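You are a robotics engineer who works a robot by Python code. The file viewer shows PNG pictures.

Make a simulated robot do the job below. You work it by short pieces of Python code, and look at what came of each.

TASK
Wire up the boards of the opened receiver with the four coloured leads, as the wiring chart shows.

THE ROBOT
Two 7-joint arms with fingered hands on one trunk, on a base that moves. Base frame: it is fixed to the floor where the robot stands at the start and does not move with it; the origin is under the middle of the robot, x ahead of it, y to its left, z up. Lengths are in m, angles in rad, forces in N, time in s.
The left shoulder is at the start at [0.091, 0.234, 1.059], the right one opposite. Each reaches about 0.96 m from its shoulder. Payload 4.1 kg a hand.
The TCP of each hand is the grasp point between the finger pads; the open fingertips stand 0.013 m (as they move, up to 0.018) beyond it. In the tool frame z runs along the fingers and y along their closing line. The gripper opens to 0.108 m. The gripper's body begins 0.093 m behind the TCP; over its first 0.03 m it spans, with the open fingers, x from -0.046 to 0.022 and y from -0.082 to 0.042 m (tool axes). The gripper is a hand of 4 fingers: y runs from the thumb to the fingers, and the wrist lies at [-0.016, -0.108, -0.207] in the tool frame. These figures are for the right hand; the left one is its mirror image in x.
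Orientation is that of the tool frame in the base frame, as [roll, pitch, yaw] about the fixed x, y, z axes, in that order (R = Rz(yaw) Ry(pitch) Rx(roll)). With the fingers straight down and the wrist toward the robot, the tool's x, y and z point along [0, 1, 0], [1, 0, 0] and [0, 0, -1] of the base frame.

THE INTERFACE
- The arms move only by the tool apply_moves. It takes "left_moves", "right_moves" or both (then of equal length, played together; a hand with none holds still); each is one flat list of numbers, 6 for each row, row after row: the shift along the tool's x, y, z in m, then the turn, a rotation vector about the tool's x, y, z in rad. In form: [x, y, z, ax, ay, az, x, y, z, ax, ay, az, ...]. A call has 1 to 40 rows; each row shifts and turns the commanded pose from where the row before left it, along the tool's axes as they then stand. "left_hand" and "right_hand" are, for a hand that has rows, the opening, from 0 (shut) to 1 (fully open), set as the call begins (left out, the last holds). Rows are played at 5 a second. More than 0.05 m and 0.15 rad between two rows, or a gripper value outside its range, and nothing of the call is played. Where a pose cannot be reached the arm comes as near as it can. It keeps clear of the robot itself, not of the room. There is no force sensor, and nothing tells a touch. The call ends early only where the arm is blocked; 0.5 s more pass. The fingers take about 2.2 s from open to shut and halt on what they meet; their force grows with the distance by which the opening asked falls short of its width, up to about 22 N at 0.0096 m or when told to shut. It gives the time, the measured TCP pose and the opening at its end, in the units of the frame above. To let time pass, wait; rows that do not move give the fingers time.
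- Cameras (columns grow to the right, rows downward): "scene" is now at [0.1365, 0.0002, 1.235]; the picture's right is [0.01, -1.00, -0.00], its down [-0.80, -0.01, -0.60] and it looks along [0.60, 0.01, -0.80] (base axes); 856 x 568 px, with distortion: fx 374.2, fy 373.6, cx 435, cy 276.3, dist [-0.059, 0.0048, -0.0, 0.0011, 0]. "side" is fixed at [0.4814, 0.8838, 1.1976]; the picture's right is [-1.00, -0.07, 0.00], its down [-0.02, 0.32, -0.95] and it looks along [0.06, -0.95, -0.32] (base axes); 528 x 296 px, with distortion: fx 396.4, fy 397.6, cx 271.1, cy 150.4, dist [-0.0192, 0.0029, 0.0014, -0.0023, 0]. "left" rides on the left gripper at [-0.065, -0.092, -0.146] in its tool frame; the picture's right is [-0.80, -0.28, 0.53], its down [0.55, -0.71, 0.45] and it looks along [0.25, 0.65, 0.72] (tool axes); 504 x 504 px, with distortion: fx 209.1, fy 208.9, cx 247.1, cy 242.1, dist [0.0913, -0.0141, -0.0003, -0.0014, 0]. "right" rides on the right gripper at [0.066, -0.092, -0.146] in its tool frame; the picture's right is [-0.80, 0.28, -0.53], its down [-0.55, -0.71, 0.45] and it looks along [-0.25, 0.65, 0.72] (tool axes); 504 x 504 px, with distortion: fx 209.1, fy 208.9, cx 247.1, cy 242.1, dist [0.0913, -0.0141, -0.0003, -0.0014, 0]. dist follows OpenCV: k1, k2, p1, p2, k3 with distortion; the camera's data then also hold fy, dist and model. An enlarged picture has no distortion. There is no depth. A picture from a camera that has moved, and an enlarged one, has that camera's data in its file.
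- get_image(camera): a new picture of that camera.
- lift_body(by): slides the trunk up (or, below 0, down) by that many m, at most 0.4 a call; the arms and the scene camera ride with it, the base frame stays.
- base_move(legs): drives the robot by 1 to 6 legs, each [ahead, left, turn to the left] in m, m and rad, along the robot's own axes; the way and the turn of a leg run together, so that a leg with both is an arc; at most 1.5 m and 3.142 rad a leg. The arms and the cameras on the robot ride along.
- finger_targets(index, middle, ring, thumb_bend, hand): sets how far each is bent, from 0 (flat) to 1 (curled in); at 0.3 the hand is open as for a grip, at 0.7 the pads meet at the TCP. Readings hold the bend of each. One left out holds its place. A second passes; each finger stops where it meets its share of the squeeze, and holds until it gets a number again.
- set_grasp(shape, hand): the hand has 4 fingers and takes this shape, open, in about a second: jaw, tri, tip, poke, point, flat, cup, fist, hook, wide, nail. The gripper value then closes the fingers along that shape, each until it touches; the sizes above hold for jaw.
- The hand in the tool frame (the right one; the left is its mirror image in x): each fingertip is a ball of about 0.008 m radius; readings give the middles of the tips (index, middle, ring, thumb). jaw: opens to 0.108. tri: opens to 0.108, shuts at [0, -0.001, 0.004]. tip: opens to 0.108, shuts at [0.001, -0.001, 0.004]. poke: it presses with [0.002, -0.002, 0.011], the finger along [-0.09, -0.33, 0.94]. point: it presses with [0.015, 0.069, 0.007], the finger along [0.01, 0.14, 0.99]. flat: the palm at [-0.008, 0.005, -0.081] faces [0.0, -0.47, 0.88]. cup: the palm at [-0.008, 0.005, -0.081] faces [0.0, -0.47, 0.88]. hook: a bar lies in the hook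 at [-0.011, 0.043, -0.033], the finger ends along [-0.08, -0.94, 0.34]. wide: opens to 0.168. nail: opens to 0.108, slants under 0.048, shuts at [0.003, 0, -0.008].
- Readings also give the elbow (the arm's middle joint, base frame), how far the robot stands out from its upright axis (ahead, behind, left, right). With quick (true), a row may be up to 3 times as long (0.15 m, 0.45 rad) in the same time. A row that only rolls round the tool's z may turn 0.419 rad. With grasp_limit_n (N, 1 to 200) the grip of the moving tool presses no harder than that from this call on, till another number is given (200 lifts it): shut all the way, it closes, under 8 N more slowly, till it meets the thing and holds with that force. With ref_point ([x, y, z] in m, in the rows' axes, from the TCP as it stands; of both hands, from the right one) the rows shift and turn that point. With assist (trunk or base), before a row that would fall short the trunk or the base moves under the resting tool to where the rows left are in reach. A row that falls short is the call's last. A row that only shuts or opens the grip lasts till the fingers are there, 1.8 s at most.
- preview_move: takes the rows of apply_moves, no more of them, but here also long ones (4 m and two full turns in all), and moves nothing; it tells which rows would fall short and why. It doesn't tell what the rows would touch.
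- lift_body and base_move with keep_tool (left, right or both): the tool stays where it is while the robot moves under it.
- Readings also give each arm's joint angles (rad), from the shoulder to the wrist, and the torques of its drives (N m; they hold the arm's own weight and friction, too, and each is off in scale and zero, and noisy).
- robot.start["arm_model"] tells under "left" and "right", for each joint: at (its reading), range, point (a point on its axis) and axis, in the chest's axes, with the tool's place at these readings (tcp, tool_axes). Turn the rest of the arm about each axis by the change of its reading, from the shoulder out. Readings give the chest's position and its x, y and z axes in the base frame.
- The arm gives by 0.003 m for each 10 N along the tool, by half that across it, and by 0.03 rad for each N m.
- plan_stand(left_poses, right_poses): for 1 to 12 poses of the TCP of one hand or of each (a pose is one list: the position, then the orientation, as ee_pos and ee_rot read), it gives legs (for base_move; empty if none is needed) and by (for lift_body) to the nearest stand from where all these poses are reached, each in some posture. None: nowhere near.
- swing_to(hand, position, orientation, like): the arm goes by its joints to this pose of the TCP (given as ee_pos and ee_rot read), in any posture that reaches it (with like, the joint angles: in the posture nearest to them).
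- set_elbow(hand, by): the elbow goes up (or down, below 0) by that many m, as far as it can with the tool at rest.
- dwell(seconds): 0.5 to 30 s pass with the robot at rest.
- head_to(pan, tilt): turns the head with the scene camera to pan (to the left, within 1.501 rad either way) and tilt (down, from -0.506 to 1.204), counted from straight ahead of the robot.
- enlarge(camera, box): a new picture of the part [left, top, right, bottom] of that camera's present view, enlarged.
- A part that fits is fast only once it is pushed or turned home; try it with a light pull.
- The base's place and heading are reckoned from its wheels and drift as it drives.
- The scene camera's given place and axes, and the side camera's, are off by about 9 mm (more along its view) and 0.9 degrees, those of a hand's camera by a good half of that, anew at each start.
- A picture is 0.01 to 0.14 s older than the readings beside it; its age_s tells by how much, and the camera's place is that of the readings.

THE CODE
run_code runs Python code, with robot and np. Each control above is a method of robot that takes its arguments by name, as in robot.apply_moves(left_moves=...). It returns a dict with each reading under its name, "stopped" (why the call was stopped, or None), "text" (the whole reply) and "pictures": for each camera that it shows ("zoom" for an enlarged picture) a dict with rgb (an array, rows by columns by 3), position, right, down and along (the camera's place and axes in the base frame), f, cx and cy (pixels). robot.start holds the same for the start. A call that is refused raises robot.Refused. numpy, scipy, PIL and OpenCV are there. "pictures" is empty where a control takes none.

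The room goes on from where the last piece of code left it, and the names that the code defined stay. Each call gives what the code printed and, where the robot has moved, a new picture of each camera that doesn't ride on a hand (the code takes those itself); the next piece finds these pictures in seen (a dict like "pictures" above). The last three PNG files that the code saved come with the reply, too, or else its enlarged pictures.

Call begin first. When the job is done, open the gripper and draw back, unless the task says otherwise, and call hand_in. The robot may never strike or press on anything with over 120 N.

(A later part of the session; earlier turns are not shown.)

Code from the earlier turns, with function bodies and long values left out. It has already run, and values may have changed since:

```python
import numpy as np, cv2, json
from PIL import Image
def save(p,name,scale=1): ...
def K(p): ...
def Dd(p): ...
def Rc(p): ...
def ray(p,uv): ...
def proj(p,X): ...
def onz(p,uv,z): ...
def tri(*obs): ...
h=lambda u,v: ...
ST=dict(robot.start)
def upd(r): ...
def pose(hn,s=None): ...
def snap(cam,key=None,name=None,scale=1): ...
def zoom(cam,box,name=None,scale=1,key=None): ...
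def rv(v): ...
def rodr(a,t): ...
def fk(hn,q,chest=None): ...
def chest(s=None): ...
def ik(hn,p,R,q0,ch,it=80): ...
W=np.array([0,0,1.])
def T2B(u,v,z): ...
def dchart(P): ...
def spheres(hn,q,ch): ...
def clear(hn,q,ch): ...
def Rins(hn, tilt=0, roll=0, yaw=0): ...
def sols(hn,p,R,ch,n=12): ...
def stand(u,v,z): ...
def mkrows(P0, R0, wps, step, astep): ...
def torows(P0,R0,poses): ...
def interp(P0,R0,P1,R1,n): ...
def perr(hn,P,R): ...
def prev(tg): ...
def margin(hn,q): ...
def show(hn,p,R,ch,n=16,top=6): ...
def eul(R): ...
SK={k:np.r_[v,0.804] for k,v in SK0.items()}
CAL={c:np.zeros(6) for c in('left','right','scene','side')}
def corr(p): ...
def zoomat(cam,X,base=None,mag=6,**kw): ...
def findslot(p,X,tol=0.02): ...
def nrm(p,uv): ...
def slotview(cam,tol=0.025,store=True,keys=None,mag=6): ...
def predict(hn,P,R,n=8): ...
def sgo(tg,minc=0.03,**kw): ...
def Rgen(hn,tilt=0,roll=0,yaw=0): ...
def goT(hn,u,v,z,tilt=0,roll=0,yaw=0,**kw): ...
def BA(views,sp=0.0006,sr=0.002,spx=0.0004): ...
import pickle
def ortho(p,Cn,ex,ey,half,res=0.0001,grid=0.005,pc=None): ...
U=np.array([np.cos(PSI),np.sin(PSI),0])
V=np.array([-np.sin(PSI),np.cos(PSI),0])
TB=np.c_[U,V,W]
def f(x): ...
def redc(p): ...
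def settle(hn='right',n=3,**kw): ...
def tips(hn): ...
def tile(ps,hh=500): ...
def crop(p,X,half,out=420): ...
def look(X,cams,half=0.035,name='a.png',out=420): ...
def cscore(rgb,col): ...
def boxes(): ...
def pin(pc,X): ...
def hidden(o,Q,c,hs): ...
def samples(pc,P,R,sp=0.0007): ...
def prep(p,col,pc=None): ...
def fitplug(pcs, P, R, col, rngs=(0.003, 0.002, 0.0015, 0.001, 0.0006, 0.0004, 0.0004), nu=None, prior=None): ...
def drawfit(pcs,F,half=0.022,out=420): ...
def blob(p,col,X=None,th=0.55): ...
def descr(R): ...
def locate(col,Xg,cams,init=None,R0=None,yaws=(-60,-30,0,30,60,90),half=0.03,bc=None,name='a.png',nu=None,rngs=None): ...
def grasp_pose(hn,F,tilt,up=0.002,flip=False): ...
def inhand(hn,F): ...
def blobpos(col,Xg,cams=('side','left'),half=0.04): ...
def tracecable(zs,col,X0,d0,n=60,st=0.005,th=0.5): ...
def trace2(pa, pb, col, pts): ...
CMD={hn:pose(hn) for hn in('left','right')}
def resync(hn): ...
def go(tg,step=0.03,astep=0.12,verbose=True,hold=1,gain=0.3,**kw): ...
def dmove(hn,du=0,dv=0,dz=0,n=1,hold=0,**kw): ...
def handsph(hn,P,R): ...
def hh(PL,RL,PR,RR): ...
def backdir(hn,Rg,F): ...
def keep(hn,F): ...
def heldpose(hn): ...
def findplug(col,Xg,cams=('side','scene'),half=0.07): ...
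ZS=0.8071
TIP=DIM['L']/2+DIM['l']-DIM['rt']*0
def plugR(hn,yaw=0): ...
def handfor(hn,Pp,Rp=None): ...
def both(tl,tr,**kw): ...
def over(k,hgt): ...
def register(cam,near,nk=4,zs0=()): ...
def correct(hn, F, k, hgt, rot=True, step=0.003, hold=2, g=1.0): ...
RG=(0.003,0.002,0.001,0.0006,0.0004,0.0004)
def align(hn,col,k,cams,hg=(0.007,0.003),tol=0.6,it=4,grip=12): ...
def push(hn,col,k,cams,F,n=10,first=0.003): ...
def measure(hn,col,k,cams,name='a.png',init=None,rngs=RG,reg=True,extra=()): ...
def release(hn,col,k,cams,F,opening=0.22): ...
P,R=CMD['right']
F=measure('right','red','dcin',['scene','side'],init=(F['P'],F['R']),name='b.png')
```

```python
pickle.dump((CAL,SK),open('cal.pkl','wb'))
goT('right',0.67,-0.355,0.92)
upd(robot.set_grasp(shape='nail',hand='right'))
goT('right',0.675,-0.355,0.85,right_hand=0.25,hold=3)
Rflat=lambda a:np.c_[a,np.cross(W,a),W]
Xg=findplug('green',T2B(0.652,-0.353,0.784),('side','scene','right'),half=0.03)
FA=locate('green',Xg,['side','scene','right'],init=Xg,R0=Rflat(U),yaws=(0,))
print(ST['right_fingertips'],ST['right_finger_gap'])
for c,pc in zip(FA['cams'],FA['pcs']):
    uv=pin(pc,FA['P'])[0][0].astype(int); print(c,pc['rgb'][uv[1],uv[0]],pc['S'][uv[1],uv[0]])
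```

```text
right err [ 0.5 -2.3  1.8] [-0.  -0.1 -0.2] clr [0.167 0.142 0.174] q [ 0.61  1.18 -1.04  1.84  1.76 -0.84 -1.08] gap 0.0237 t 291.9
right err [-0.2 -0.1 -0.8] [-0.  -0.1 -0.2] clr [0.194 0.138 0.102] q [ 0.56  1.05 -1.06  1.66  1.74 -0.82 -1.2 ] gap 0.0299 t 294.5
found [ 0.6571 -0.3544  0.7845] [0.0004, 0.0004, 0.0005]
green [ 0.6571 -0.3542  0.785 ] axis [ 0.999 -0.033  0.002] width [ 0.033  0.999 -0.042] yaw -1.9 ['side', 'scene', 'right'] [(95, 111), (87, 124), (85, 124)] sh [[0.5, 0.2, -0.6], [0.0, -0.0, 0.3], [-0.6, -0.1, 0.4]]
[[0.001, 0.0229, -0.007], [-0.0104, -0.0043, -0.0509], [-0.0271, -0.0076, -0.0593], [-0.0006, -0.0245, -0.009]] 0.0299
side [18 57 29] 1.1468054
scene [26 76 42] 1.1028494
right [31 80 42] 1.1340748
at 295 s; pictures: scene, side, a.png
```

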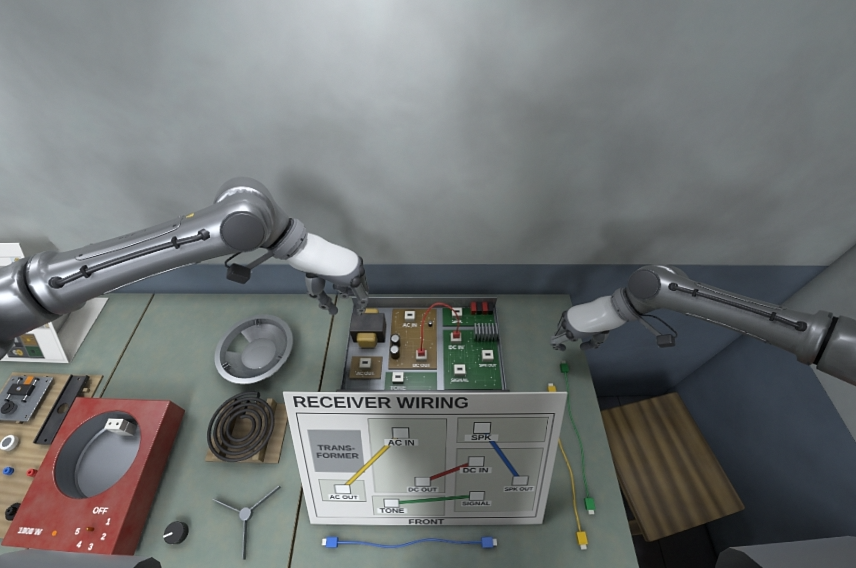

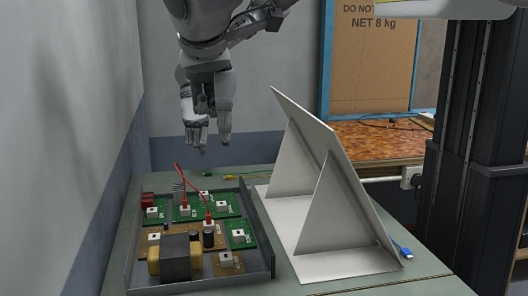

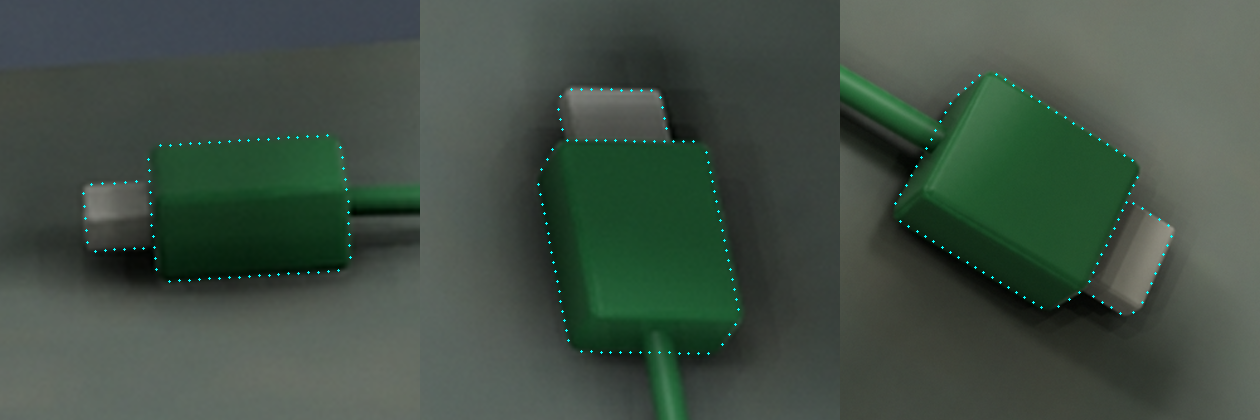

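```python
def pickpose(hn,F,roll=3,zball=0.7888,flip=False):
    w=F['R'][:,1]*np.array([1,1,0]); w/=np.linalg.norm(w); want=(V if hn=='right' else -V) if flip is False else flip
    y=w*np.sign(w@want); R=np.c_[np.cross(y,-W),y,-W]; R=R@rv([-np.radians(roll),0,0])
    mid=np.array([0.0012*(1 if hn=='right' else -1),0.0003,-0.0078]); c=F['P']-F['R'][:,0]*0.001; c[2]=zball
    return c-R@mid,R
Pg,Rg=pickpose('right',FA); print(((Rg@np.array([[0,0.015,-0.0067],[0,-0.0133,-0.0088]]).T).T+Pg)@TB)
goT('left',0.69,0.03,1.04,tilt=16,left_hand=0.33,verbose=False)
go({'right':(Pg+W*0.012,Rg)},step=0.012,hold=2)
go({'right':(Pg,Rg)},step=0.004,hold=2,gain=0)
print(tips('right')[[0,3]]@TB,ST['right_joint torques'])
look(FA['P'],['right','side','scene'],half=0.03,name='a.png')
settle('right',1,right_hand=0,grasp_limit_n=4); settle('right',1)
print(ST['right_finger_gap'],tips('right')[[0,3]]@TB)
dmove('right',-0.001,0,0.016,n=2,hold=1)
print(ST['right_finger_gap'],ST['right_fingertips'],ST['t'])
FA=locate('green',FA['P']+W*0.015,['side','scene','right'],init=FA['P']+W*0.015,R0=FA['R'],yaws=(0,),name='b.png'); inhand('right',FA);
```

```text
[[ 0.6578 -0.3395  0.7885]
 [ 0.6568 -0.3678  0.7891]]
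right err [-1.5 -1.2  0.5] [-0.3  0.   0. ] clr [0.204 0.159 0.044] q [ 0.49  0.97 -1.06  1.54  1.8  -0.77 -1.34] gap 0.0264 t 297.6
right err [-0.8 -1.6  0.8] [-0.3  0.   0. ] clr [0.207 0.159 0.032] q [ 0.48  0.95 -1.05  1.5   1.8  -0.77 -1.37] gap 0.0264 t 299.0
[[ 0.6565 -0.3355  0.7891]
 [ 0.6561 -0.3765  0.7895]] [17.03, 12.36, 6.81, 2.48, 0.09, 0.06, 0.1]
0.0127 [[ 0.6543 -0.3422  0.7893]
 [ 0.655  -0.3698  0.7893]]
0.0127 [[0.0027, 0.0136, -0.0074], [-0.0086, -0.0032, -0.0584], [-0.027, -0.0066, -0.0667], [0.0011, -0.0139, -0.0087]] 301.6
green [ 0.6566 -0.3538  0.8011] axis [ 1.    -0.017  0.025] width [ 0.017  1.    -0.01 ] yaw -1.0 ['side', 'scene', 'right'] [(31, 110), (64, 126), (36, 118)] sh [[0.1, 0.2, -0.5], [-0.1, -0.5, -0.0], [0.1, 0.3, 0.6]]
right plug in tool mm [ 0.7  0.4 -4.3] axis [-1.     0.016 -0.024] width [0.015 0.998 0.065] | tips in plug frame [[-1.7, 13.0, 4.0], [-0.5, -14.5, 3.5]] gap 0.0127
at 302 s; pictures: scene, side, a.png, b.png
```

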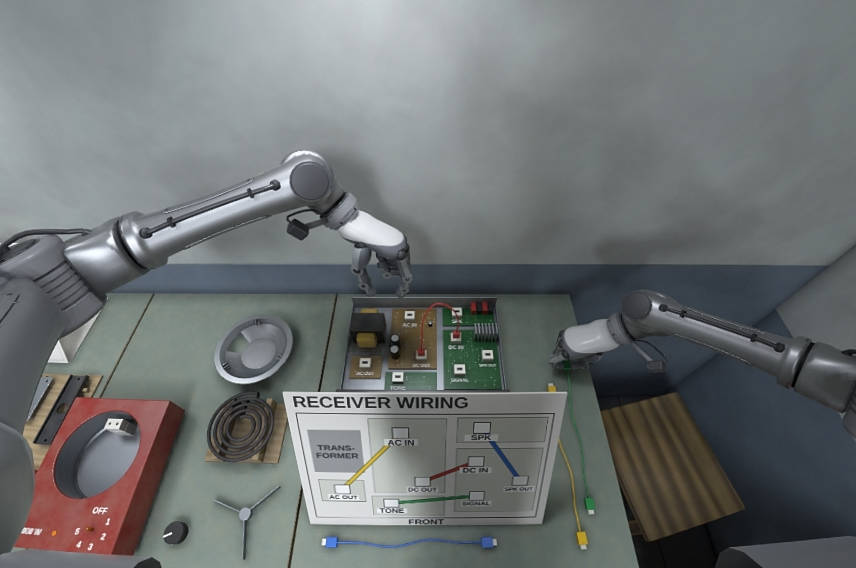

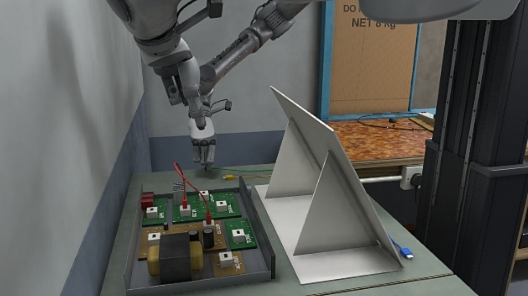

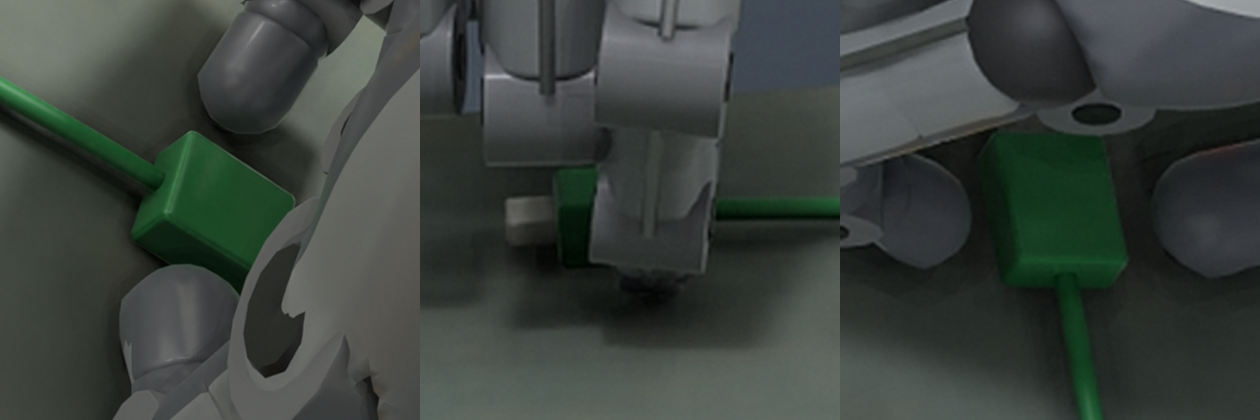

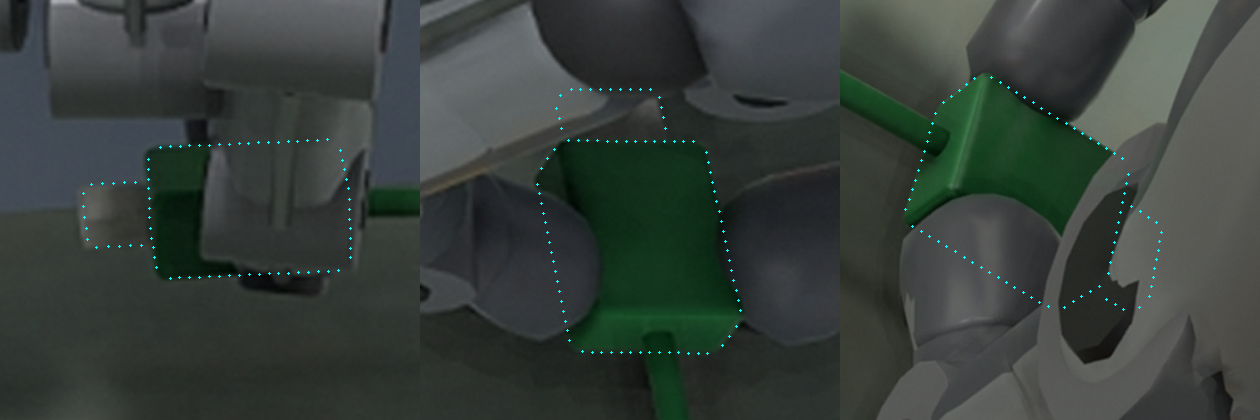

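```python
keep('right',FA)
goT('right',0.635,-0.354,0.87,roll=3,step=0.015,hold=0,verbose=False)
goT('right',0.58,-0.354,0.97,roll=3,step=0.02,hold=0,verbose=False)
goT('right',0.54,-0.354,1.06,step=0.02,hold=0,verbose=False)
goT('right',0.68,-0.33,1.17,tilt=-10,step=0.025,hold=0)
goT('right',0.705,-0.14,1.245,tilt=-15,yaw=10,step=0.025,hold=8)
print(ST['right_fingertips'])
Xg=findplug('green',T2B(0.64,-0.14,1.0),('side','left'))
FB=locate('green',Xg,['side','scene','left'],init=Xg)
```

```text
right err [-0.4  1.5  0.5] [-0.   0.1  0.1] clr [0.223 0.158 0.423] q [ 0.82  1.49 -0.8   2.24  1.87 -0.92 -0.77] gap 0.012 t 309.3
right err [0.  0.7 1.4] [-0.1 -0.1 -0.3] clr [0.286 0.139 0.496] q [ 1.18  1.08 -0.9   2.25  1.64 -1.06 -0.42] gap 0.0111 t 313.8
[[0.002, 0.0136, -0.0073], [-0.0078, -0.0026, -0.0597], [-0.0279, -0.0059, -0.0663], [0.0011, -0.0139, -0.0087]]
found [ 0.6349 -0.1575  1.0017] [0.0002, 0.0002]
green [ 0.6351 -0.155   1.0024] axis [ 0.009 -0.01  -1.   ] width [ 0.05   0.999 -0.009] yaw -2.9 ['side', 'scene', 'left'] [(72, 96), (43, 84), (62, 98)] sh [[-0.2, 0.0, -0.3], [-0.2, 0.3, -0.2], [0.3, -0.3, 0.5]]
at 314 s; pictures: scene, side, a.png
```

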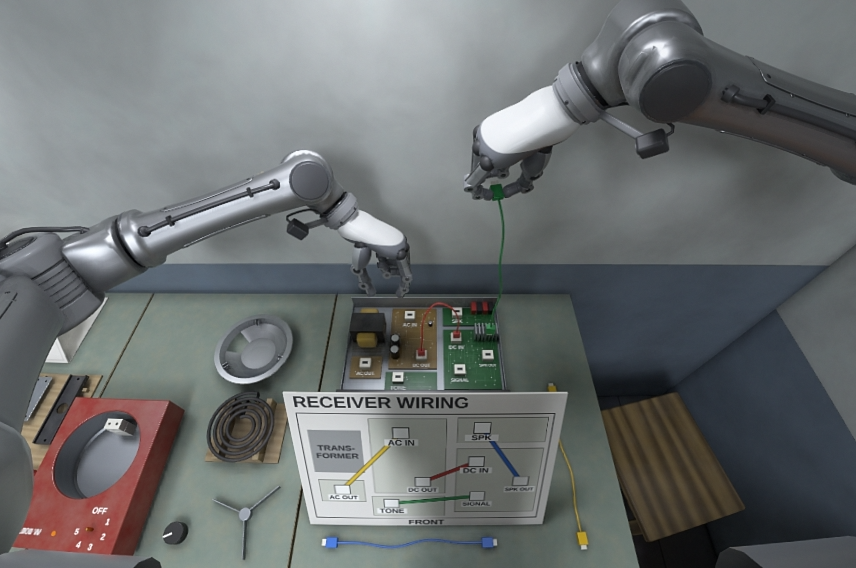

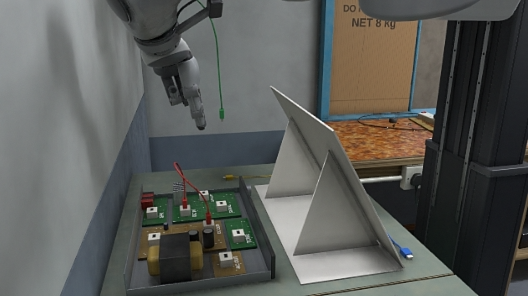

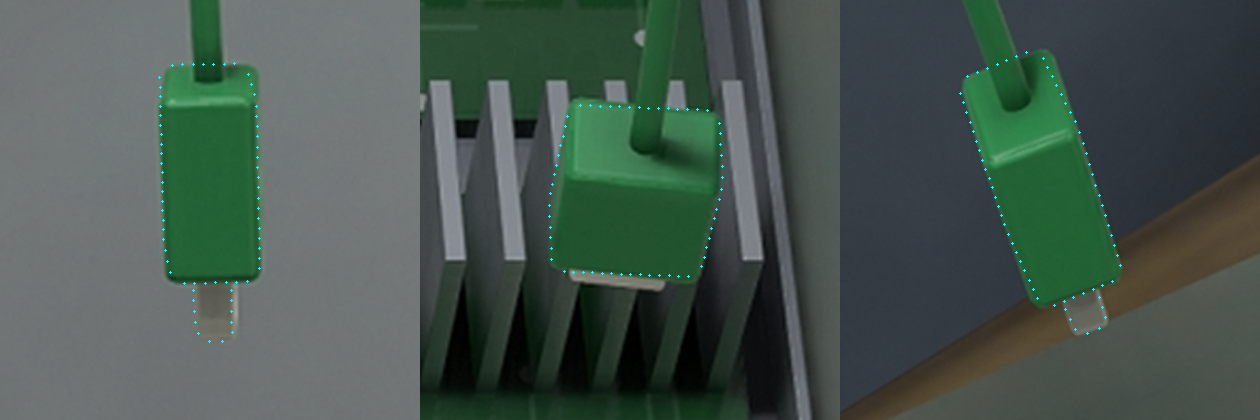

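```python
def approach(hn,col,F,tilt,up=0.003,cams=None,bc=None,so=0.03):
    ot='left' if hn=='right' else 'right'; cams=cams or ['side','scene',hn]
    Pg,Rg=grasp_pose(hn,F,tilt,up); back=backdir(hn,Rg,F); side=-Rg[:,1]
    hp=lambda P,R:(hh(P,R,*pose('right')) if hn=='left' else hh(*pose('left'),P,R))
    print('hand gaps',hp(Pg,Rg),hp(Pg+back*so,Rg),hp(Pg+back*so+side*0.08,Rg))
    if min(hp(Pg,Rg)[0],hp(Pg+back*so,Rg)[0],hp(Pg+back*so+side*0.08,Rg)[0])<0.008: print('TOO NEAR'); return None
    if not sgo({hn:(Pg+back*so+side*0.08,Rg)},minc=0.02,hold=0,verbose=False,**{hn+'_hand':0.33}): return None
    if not sgo({hn:(Pg+back*so,Rg)},step=0.02,minc=0.02,hold=2): return None
    try: X=findplug(col,F['P'],bc or ('side',hn),half=0.03)
    except Exception as e: X=F['P']; print('noblob')
    F1=locate(col,X,cams,init=X,R0=F['R'],yaws=(0,),name=None); F2=locate(col,F['P'],cams,init=F['P'],R0=F['R'],yaws=(0,),name=None)
    F=max((F1,F2),key=lambda f:f['score'])
    Pg,Rg=grasp_pose(hn,F,tilt,up)
    go({hn:(Pg,Rg)},step=0.008,hold=2)
    F=locate(col,F['P'],cams,init=F['P'],R0=F['R'],yaws=(0,)); inhand(hn,F); F['tilt']=tilt
    return F
FB=approach('left','green',FB,16)
```

```text
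hand gaps (np.float64(0.025), np.int64(20), np.int64(0)) (np.float64(0.032), np.int64(20), np.int64(0)) (np.float64(0.097), np.int64(19), np.int64(0))
left err [ 0.4 -0.  -0.6] [ 0.1 -0.1 -0.1] clr [0.132 0.085 0.256] q [ 1.01  0.41 -1.14  1.68  1.52 -1.08 -0.28] gap 0.033 t 318.6
found [ 0.6374 -0.1529  1.0008] [0.0007, 0.0007]
green [ 0.6374 -0.154   1.0005] axis [ 0.012  0.013 -1.   ] width [0.059 0.998 0.013] yaw -3.4 ['side', 'scene', 'left'] [(72, 96), (48, 84), (36, 80)] sh [[-0.4, -0.1, 0.4], [-0.3, -0.2, -0.2], [0.7, 0.3, -0.2]]
green [ 0.6374 -0.154   1.0004] axis [ 0.01   0.013 -1.   ] width [0.057 0.998 0.014] yaw -3.3 ['side', 'scene', 'left'] [(69, 96), (49, 84), (34, 80)] sh [[-0.5, -0.0, 0.3], [-0.2, -0.3, -0.1], [0.7, 0.3, -0.2]]
left err [-0.9 -1.3  0.2] [-0.1  0.2  0.1] clr [0.122 0.114 0.254] q [ 0.99  0.43 -1.17  1.78  1.46 -1.08 -0.2 ] gap 0.033 t 320.3
green [ 0.6374 -0.1539  0.9997] axis [-0.021 -0.014 -1.   ] width [ 0.15   0.989 -0.017] yaw -8.6 ['side', 'scene', 'left'] [(16, 97), (72, 98), (68, 80)] sh [[0.2, 0.1, -0.6], [0.2, -0.4, 0.1], [-0.4, 0.3, 0.5]]
left plug in tool mm [ 1.9 -2.4  7.9] axis [0.248 0.027 0.968] width [ 0.097 -0.995  0.002] | tips in plug frame [[-2.2, -26.0, 2.4], [-5.3, 23.7, -1.3]] gap 0.033
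at 320 s; pictures: scene, side, a.png
```

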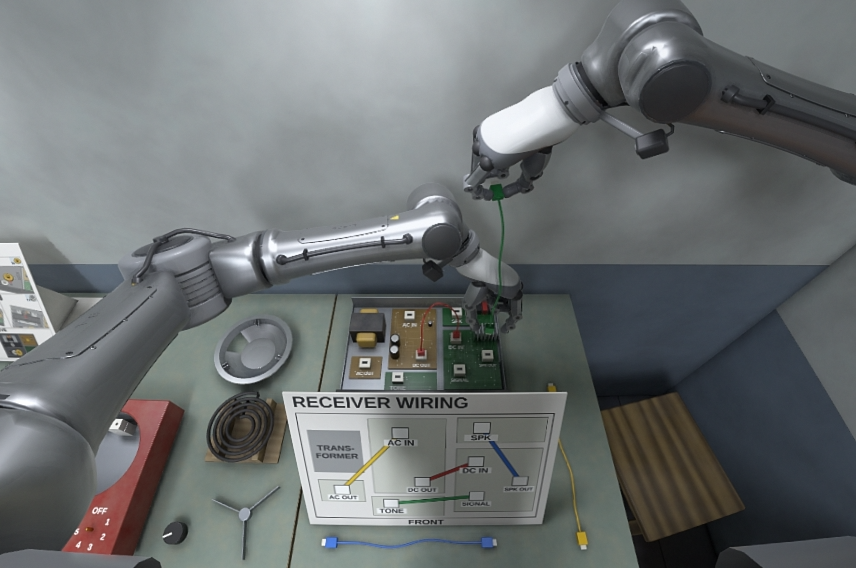

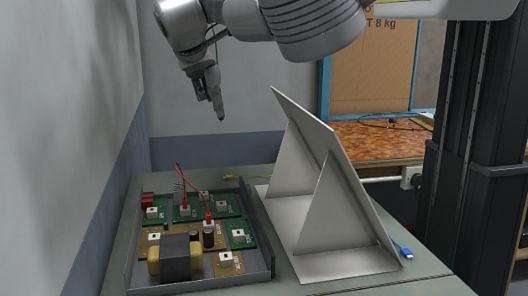

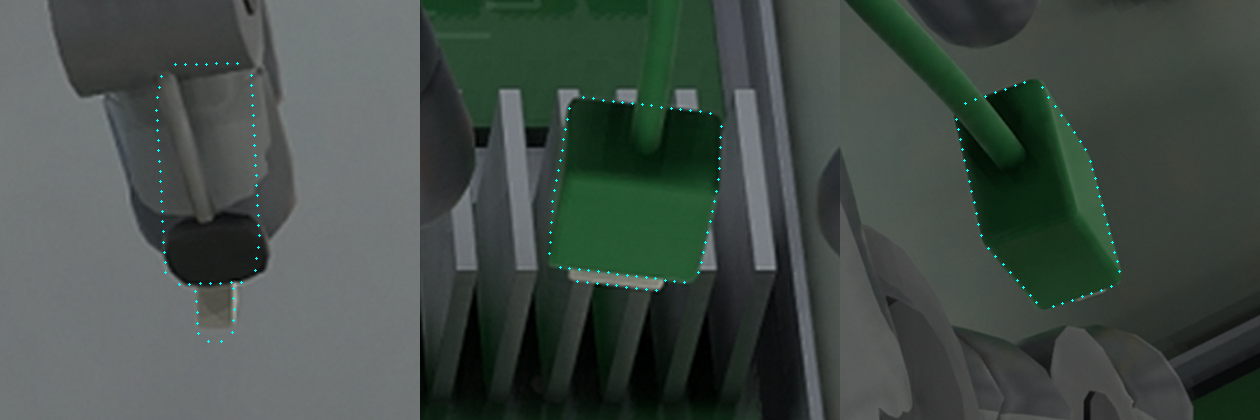

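```python
def grab(hn,col,F,cams=None,force=6):
    settle(hn,1,**{hn+'_hand':0,'grasp_limit_n':force}); settle(hn,1)
    cams=cams or ['side','scene',hn]
    F=locate(col,F['P'],cams,init=F['P'],R0=F['R'],yaws=(0,)); inhand(hn,F); keep(hn,F); return F
FB=grab('left','green',FB); print(ST['right_finger_gap'],ST['t'])
```

```text
green [ 0.6373 -0.1529  1.0008] axis [ 0.002 -0.013 -1.   ] width [ 0.146  0.989 -0.012] yaw -8.4 ['side', 'scene', 'left'] [(28, 97), (64, 97), (39, 80)] sh [[0.4, -0.0, -0.0], [-0.1, -0.4, -0.1], [-0.2, 0.4, 0.1]]
left plug in tool mm [ 1.5 -3.4  7. ] axis [0.27  0.024 0.963] width [ 0.092 -0.996 -0.001] | tips in plug frame [[-2.4, -14.6, -0.3], [-5.4, 12.1, -2.0]] gap 0.0096
0.0121 322.5
at 322 s; pictures: scene, side, a.png
```

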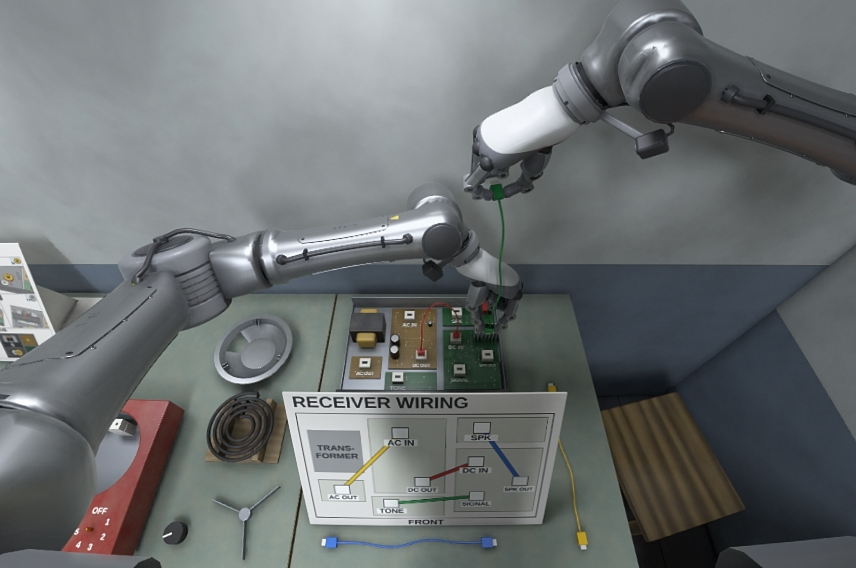

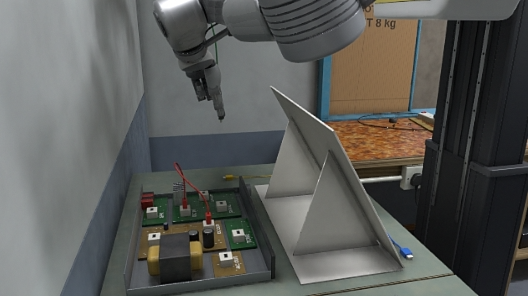

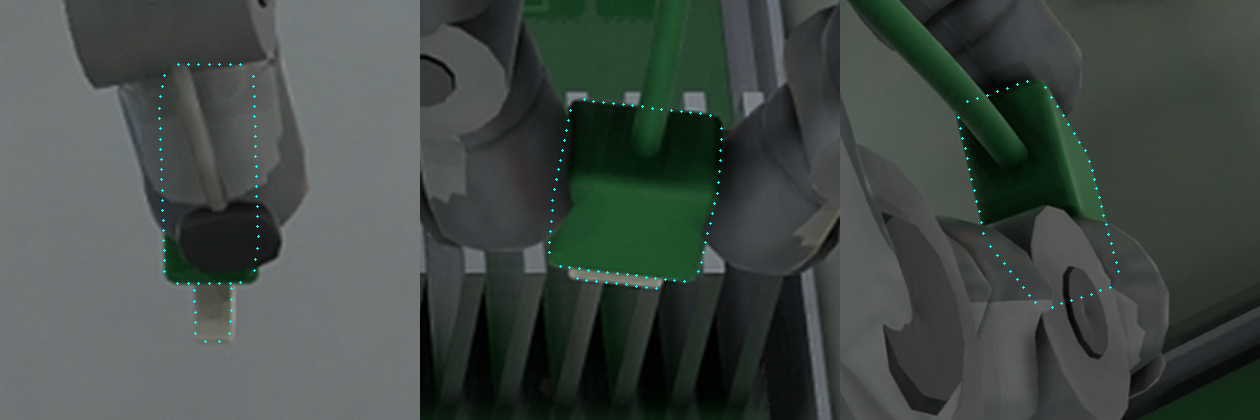

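```python
def swap(B1,B2,A1,A2,yaw=35):
    r=both(handfor('left',B1,plugR('left',yaw*0.4)),(A1,Rgen('right',-5,5,5)),step=0.02,astep=0.08,hold=0,verbose=False)
    if r: r=both(handfor('left',B2,plugR('left',yaw)),(A2,Rgen('right',5,10,0)),step=0.02,astep=0.08)
    return r
r=swap(T2B(0.645,-0.11,1.08),T2B(0.67,-0.07,1.19),T2B(0.70,-0.24,1.19),T2B(0.67,-0.215,1.10))
zoom('scene',[330,130,630,380],'a.png');
```

```text
hand gap 0.032
hand gap 0.058
left err [0.7 0.5 2.2] [ 0.  -0.1 -0.2] clr [0.226 0.128 0.442] q [ 1.05  0.75 -0.91  2.25  1.18 -1.23  0.8 ] gap 0.0113 t 327.1
right err [1.3 0.2 0.9] [-0.   0.  -0.3] clr [0.168 0.124 0.345] q [ 0.83  1.16 -0.91  2.11  1.88 -0.92 -0.65] gap 0.0122 t 327.1
at 328 s; pictures: scene, side, a.png
```

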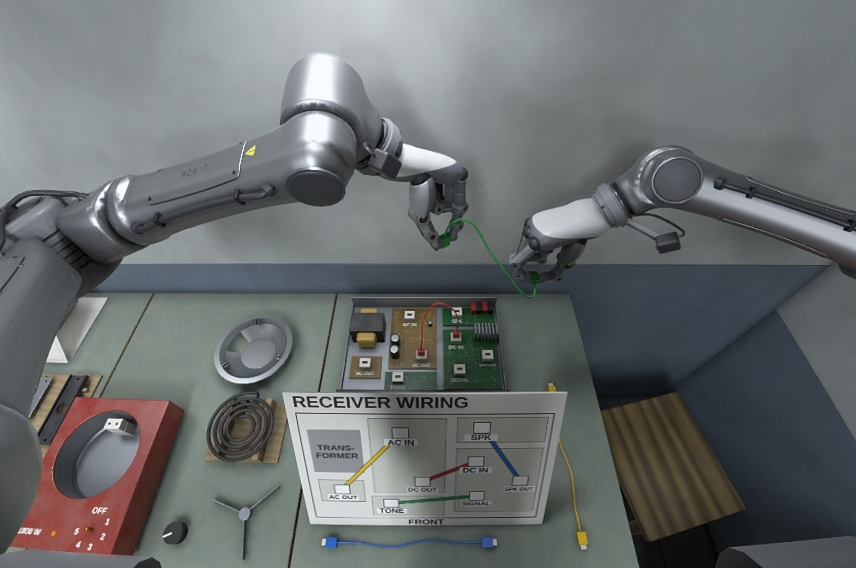

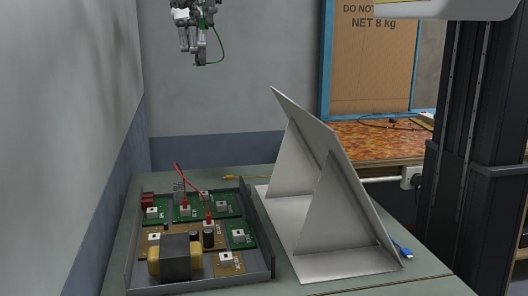

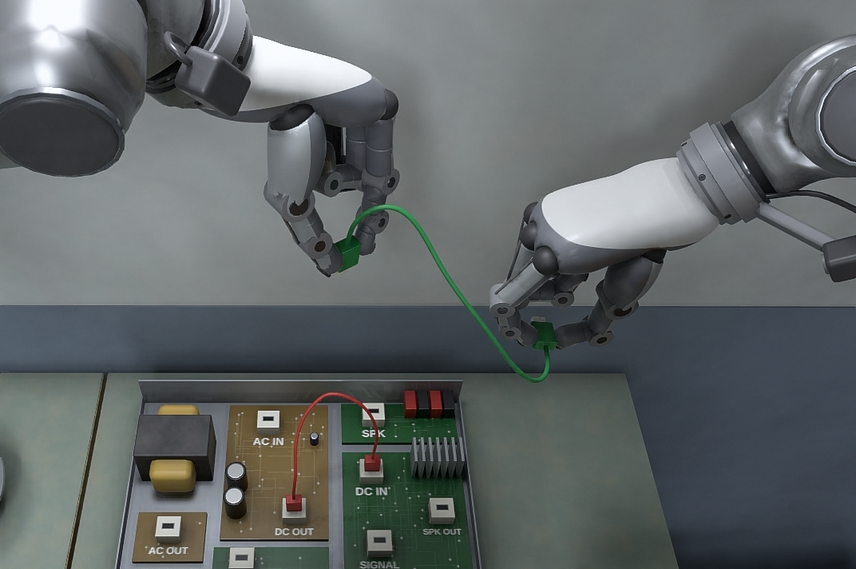

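```python
settle('right',1,right_hand=0.45,grasp_limit_n=200)
goT('right',0.68,-0.30,1.10,tilt=15,step=0.025,hold=0,verbose=False)
upd(robot.set_grasp(shape='tip',hand='right'))
settle('right',6,right_hand=0.33)
upd(robot.dwell(seconds=2))
Xg=findplug('green',T2B(0.63,-0.125,1.03),('side','right'))
FA=locate('green',Xg,['side','scene','right'],init=Xg); print(ST['left_finger_gap'],ST['left_fingertips'],ST['t'])
```

```text
found [ 0.6684 -0.131   1.0256] [0.0005, 0.0005]
green [ 0.668  -0.132   1.0258] axis [ 0.005 -0.32  -0.947] width [ 0.007  0.947 -0.32 ] yaw -0.4 ['side', 'scene', 'right'] [(55, 98), (76, 98), (81, 98)] sh [[-0.3, 0.1, -0.5], [-0.5, -0.2, -0.0], [0.8, 0.2, 0.6]]
0.0113 [[-0.0008, 0.011, 0.0048], [0.0096, -0.0018, -0.0635], [0.0273, -0.0045, -0.0714], [-0.0008, -0.0158, 0.0023]] 342.2
at 342 s; pictures: scene, side, a.png
```

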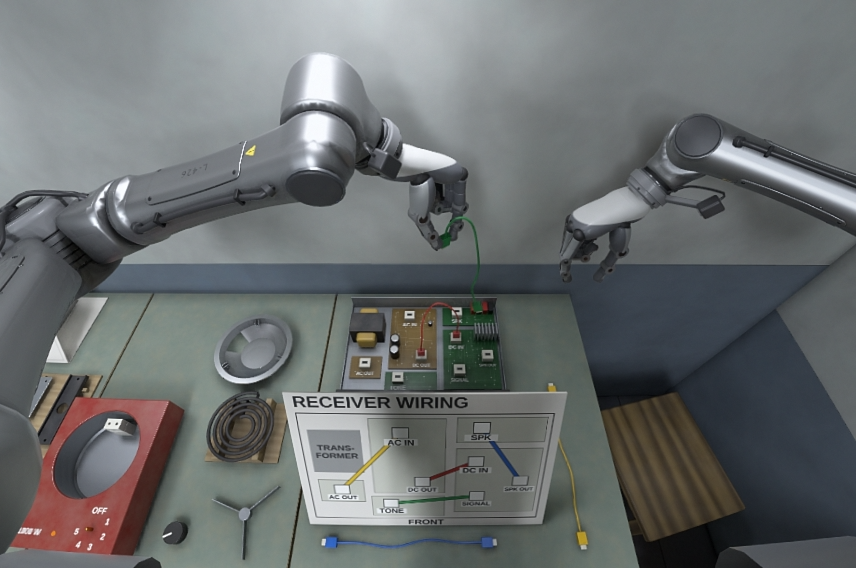

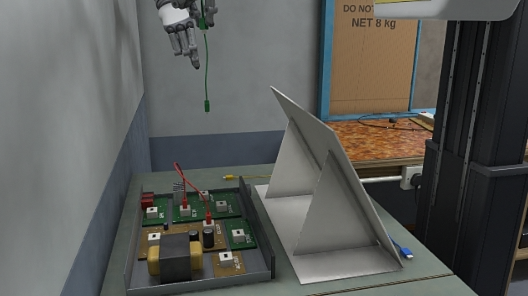

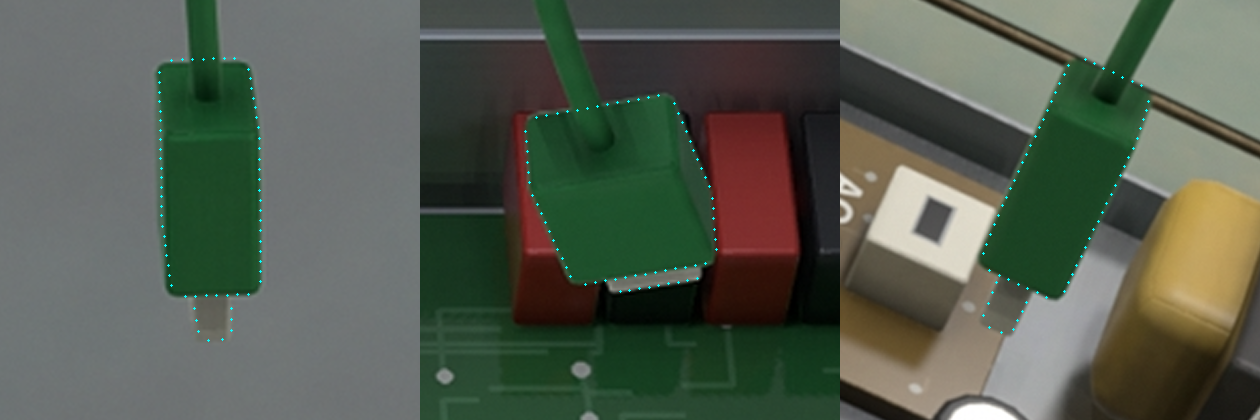

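```python
FA2=approach('right','green',FA,16)
```

```text
hand gaps (np.float64(0.021), np.int64(2), np.int64(19)) (np.float64(0.04), np.int64(2), np.int64(19)) (np.float64(0.078), np.int64(0), np.int64(15))
right err [-0.1 -0.3 -1.5] [-0.2 -0.1  0.3] clr [0.185 0.06  0.269] q [ 1.12  0.73 -1.22  1.82  1.59 -1.26 -0.2 ] gap 0.0352 t 345.4
found [ 0.668  -0.1337  1.0256] [0.0003, 0.0003]
green [ 0.6679 -0.134   1.026 ] axis [ 0.016 -0.324 -0.946] width [ 0.035  0.946 -0.324] yaw -2.1 ['side', 'scene', 'right'] [(67, 98), (73, 97), (48, 80)] sh [[-0.2, 0.1, -0.4], [-0.5, -0.1, 0.2], [0.7, 0.1, 0.3]]
green [ 0.6679 -0.134   1.026 ] axis [ 0.019 -0.324 -0.946] width [ 0.036  0.946 -0.323] yaw -2.2 ['side', 'scene', 'right'] [(66, 98), (67, 97), (53, 80)] sh [[-0.2, 0.1, -0.4], [-0.5, -0.1, 0.1], [0.7, 0.1, 0.3]]
right err [ 0.3 -0.   0.2] [0.2 0.1 0.2] clr [0.154 0.094 0.27 ] q [ 1.09  0.77 -1.23  1.95  1.53 -1.23 -0.1 ] gap 0.0352 t 347.2
green [ 0.6665 -0.1342  1.0282] axis [-0.    -0.322 -0.947] width [ 0.01   0.947 -0.322] yaw -0.6 ['side', 'scene', 'right'] [(8, 99), (92, 100), (69, 81)] sh [[-0.6, 0.1, -0.4], [-0.1, 0.3, -0.1], [0.7, -0.4, 0.5]]
right plug in tool mm [ 1.3 -1.8  5.9] axis [-0.26  -0.002  0.966] width [0.02  1.    0.007] | tips in plug frame [[-0.6, 26.0, 1.6], [-2.6, -24.5, 3.8]] gap 0.0352
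at 347 s; pictures: scene, side, a.png
```

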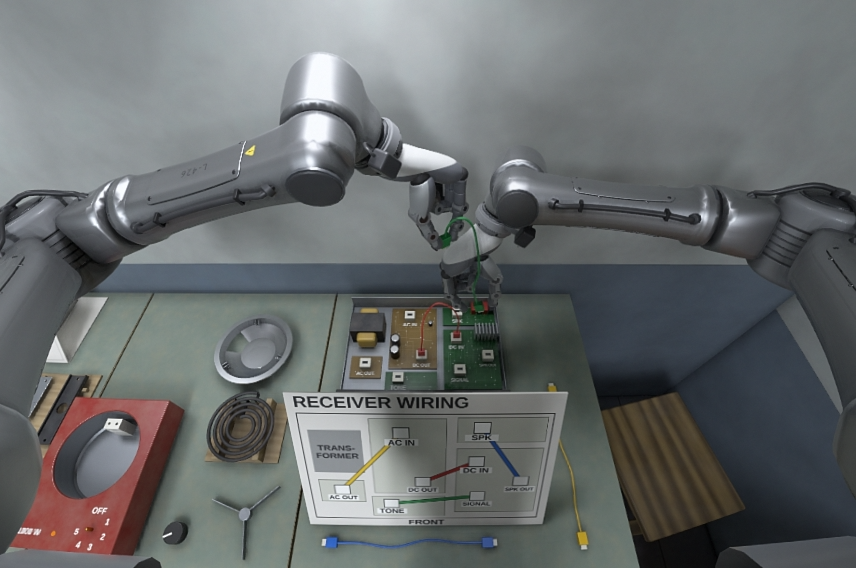

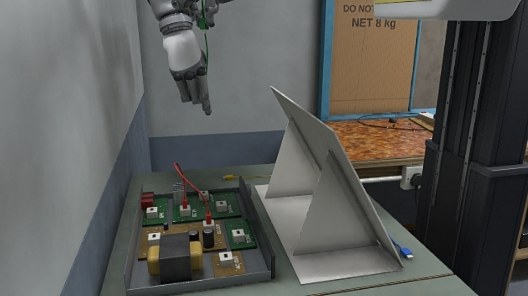

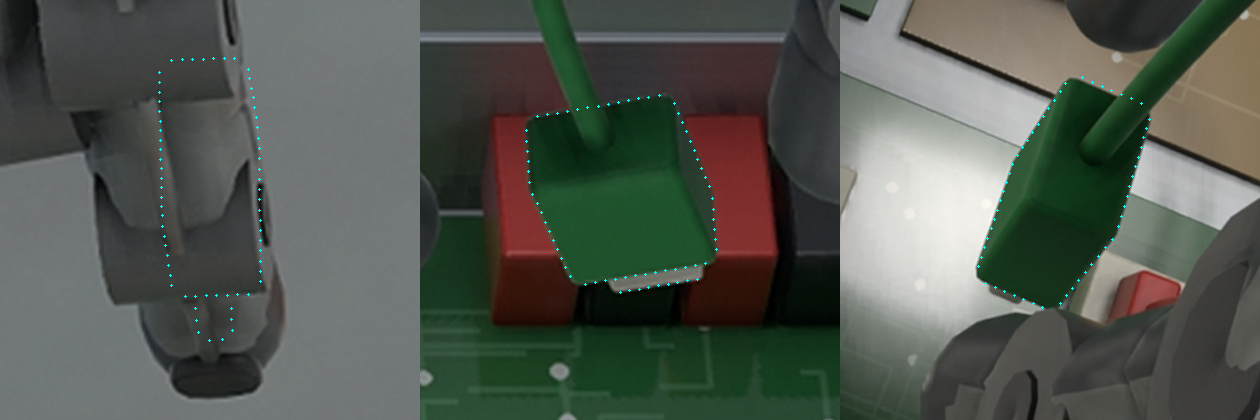

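```python
FA=grab('right','green',FA2)
P,R=heldpose('left')
FB=locate('green',P,['side','scene','left'],init=P,R0=R,yaws=(0,),name='b.png'); inhand('left',FB);
```

```text
green [ 0.6663 -0.1344  1.0291] axis [ 0.009 -0.321 -0.947] width [-0.013  0.947 -0.321] yaw 0.8 ['side', 'scene', 'right'] [(7, 99), (68, 98), (37, 80)] sh [[-0.6, 0.0, -0.0], [-0.1, 0.5, -0.3], [0.7, -0.5, 0.3]]
right plug in tool mm [ 1.8 -2.4  5.1] axis [-0.269 -0.001  0.963] width [0.042 0.999 0.013] | tips in plug frame [[-1.3, 13.2, 1.2], [-1.5, -13.7, 1.6]] gap 0.0113
green [ 0.671  -0.0685  1.1907] axis [ 0.021  0.06  -0.998] width [-0.566  0.824  0.038] yaw 34.5 ['side', 'scene', 'left'] [(69, 123), (53, 103), (37, 80)] sh [[0.1, 0.1, -0.0], [0.1, -0.5, -0.1], [-0.1, 0.4, 0.1]]
left plug in tool mm [ 2.9 -1.9  7.7] axis [ 0.321 -0.01   0.947] width [ 0.087 -0.995 -0.04 ] | tips in plug frame [[-4.2, -13.5, -1.9], [-6.2, 13.8, -3.1]] gap 0.0102
at 350 s; pictures: scene, side, a.png, b.png
```

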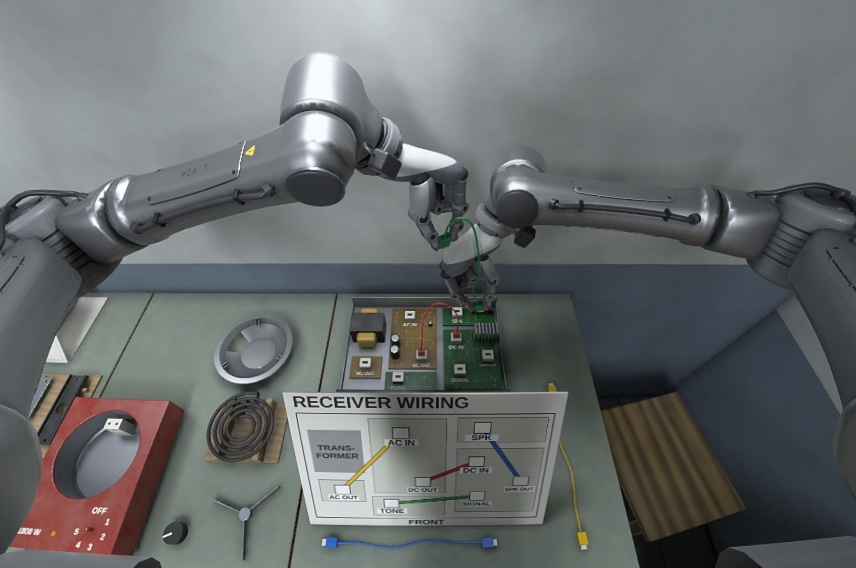

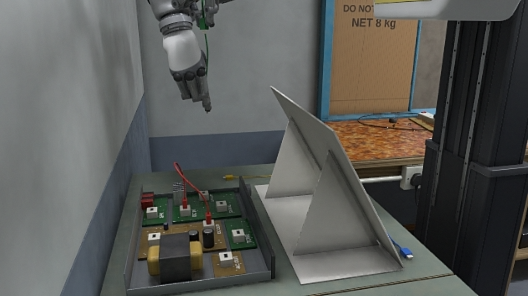

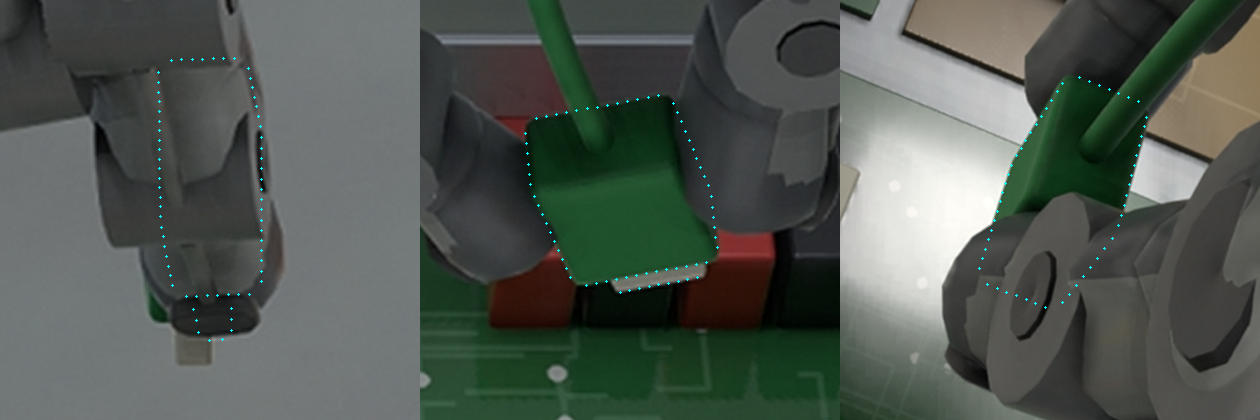

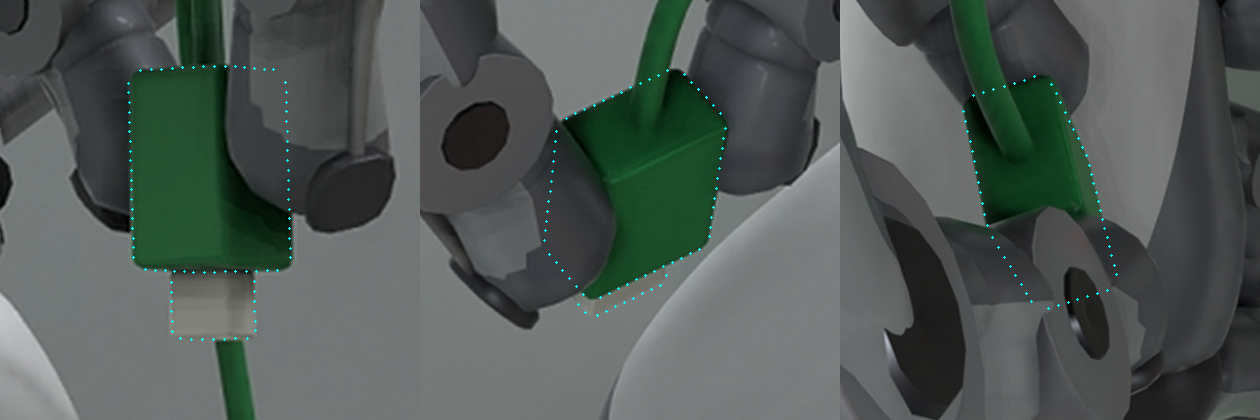

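```python
keep('left',FB)
FA=locate('green',T2B(0.668,-0.134,1.026),['side','scene','right'],init=T2B(0.668,-0.134,1.026),R0=FA['R'],yaws=(0,),name=None,rngs=(0.001,0.0006,0.0004,0.0004)); inhand('right',FA); keep('right',FA)
r=both(handfor('left',T2B(0.65,0.0,1.11)),handfor('right',T2B(0.655,-0.15,1.02)),step=0.02,astep=0.1,hold=0)
if r: r=both(handfor('left',over('tone',0.04)),handfor('right',T2B(0.645,-0.135,0.90)),step=0.025)
F=measure('left','green','tone',['scene','left','side','right']); inhand('left',F)
zoom('scene',[335,280,515,395],'b.png',1);
```

```text
green [ 0.6678 -0.1343  1.0265] axis [ 0.002 -0.324 -0.946] width [-0.013  0.946 -0.324] yaw 0.8 ['side', 'scene', 'right'] [(14, 98), (69, 99), (37, 81)] sh [[0.4, 0.0, -0.2], [-0.0, -0.1, -0.1], [-0.4, 0.0, 0.3]]
right plug in tool mm [-0.2 -1.4  7.1] axis [-0.262 -0.005  0.965] width [0.041 0.999 0.016] | tips in plug frame [[-3.8, 12.3, -0.3], [-3.8, -14.6, 0.1]] gap 0.0113
hand gap 0.031
left err [-1.3 -1.2 -0.7] [-0.1  0.3  0.3] clr [0.171 0.108 0.363] q [ 0.93  0.83 -0.88  2.06  1.71 -1.2  -0.13] gap 0.0084 t 352.4
right err [-0.7 -0.9 -1.6] [-0.1  0.2 -0.3] clr [0.139 0.108 0.274] q [ 0.89  0.92 -1.08  2.    1.66 -1.01 -0.36] gap 0.0112 t 352.4
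hand gap 0.068
left err [0.5 0.1 1. ] [ 0.2 -0.1  0. ] clr [0.071 0.128 0.117] q [ 0.65  0.68 -1.08  1.74  1.49 -1.   -0.52] gap 0.0089 t 355.1
right err [-1.9 -2.3  0.3] [-0.1  0.2  0.1] clr [0.081 0.117 0.154] q [ 0.77  0.78 -1.19  1.82  1.55 -0.92 -0.5 ] gap 0.0102 t 355.1
tone: tip-slot mm [ 0.22  2.62 40.66] lean u,v/yaw [0.  3.3 1.9] [(53, 82), (23, 82), (12, 99), (15, 95)] [103, 100, 103] t 355.1 gap 0.0089
left plug in tool mm [ 2.9 -3.4  8.1] axis [ 0.324 -0.064  0.944] width [ 0.039 -0.996 -0.081] | tips in plug frame [[-5.0, -14.9, -2.1], [-5.9, 12.7, -2.4]] gap 0.0089
at 355 s; pictures: scene, side, a.png, b.png
```

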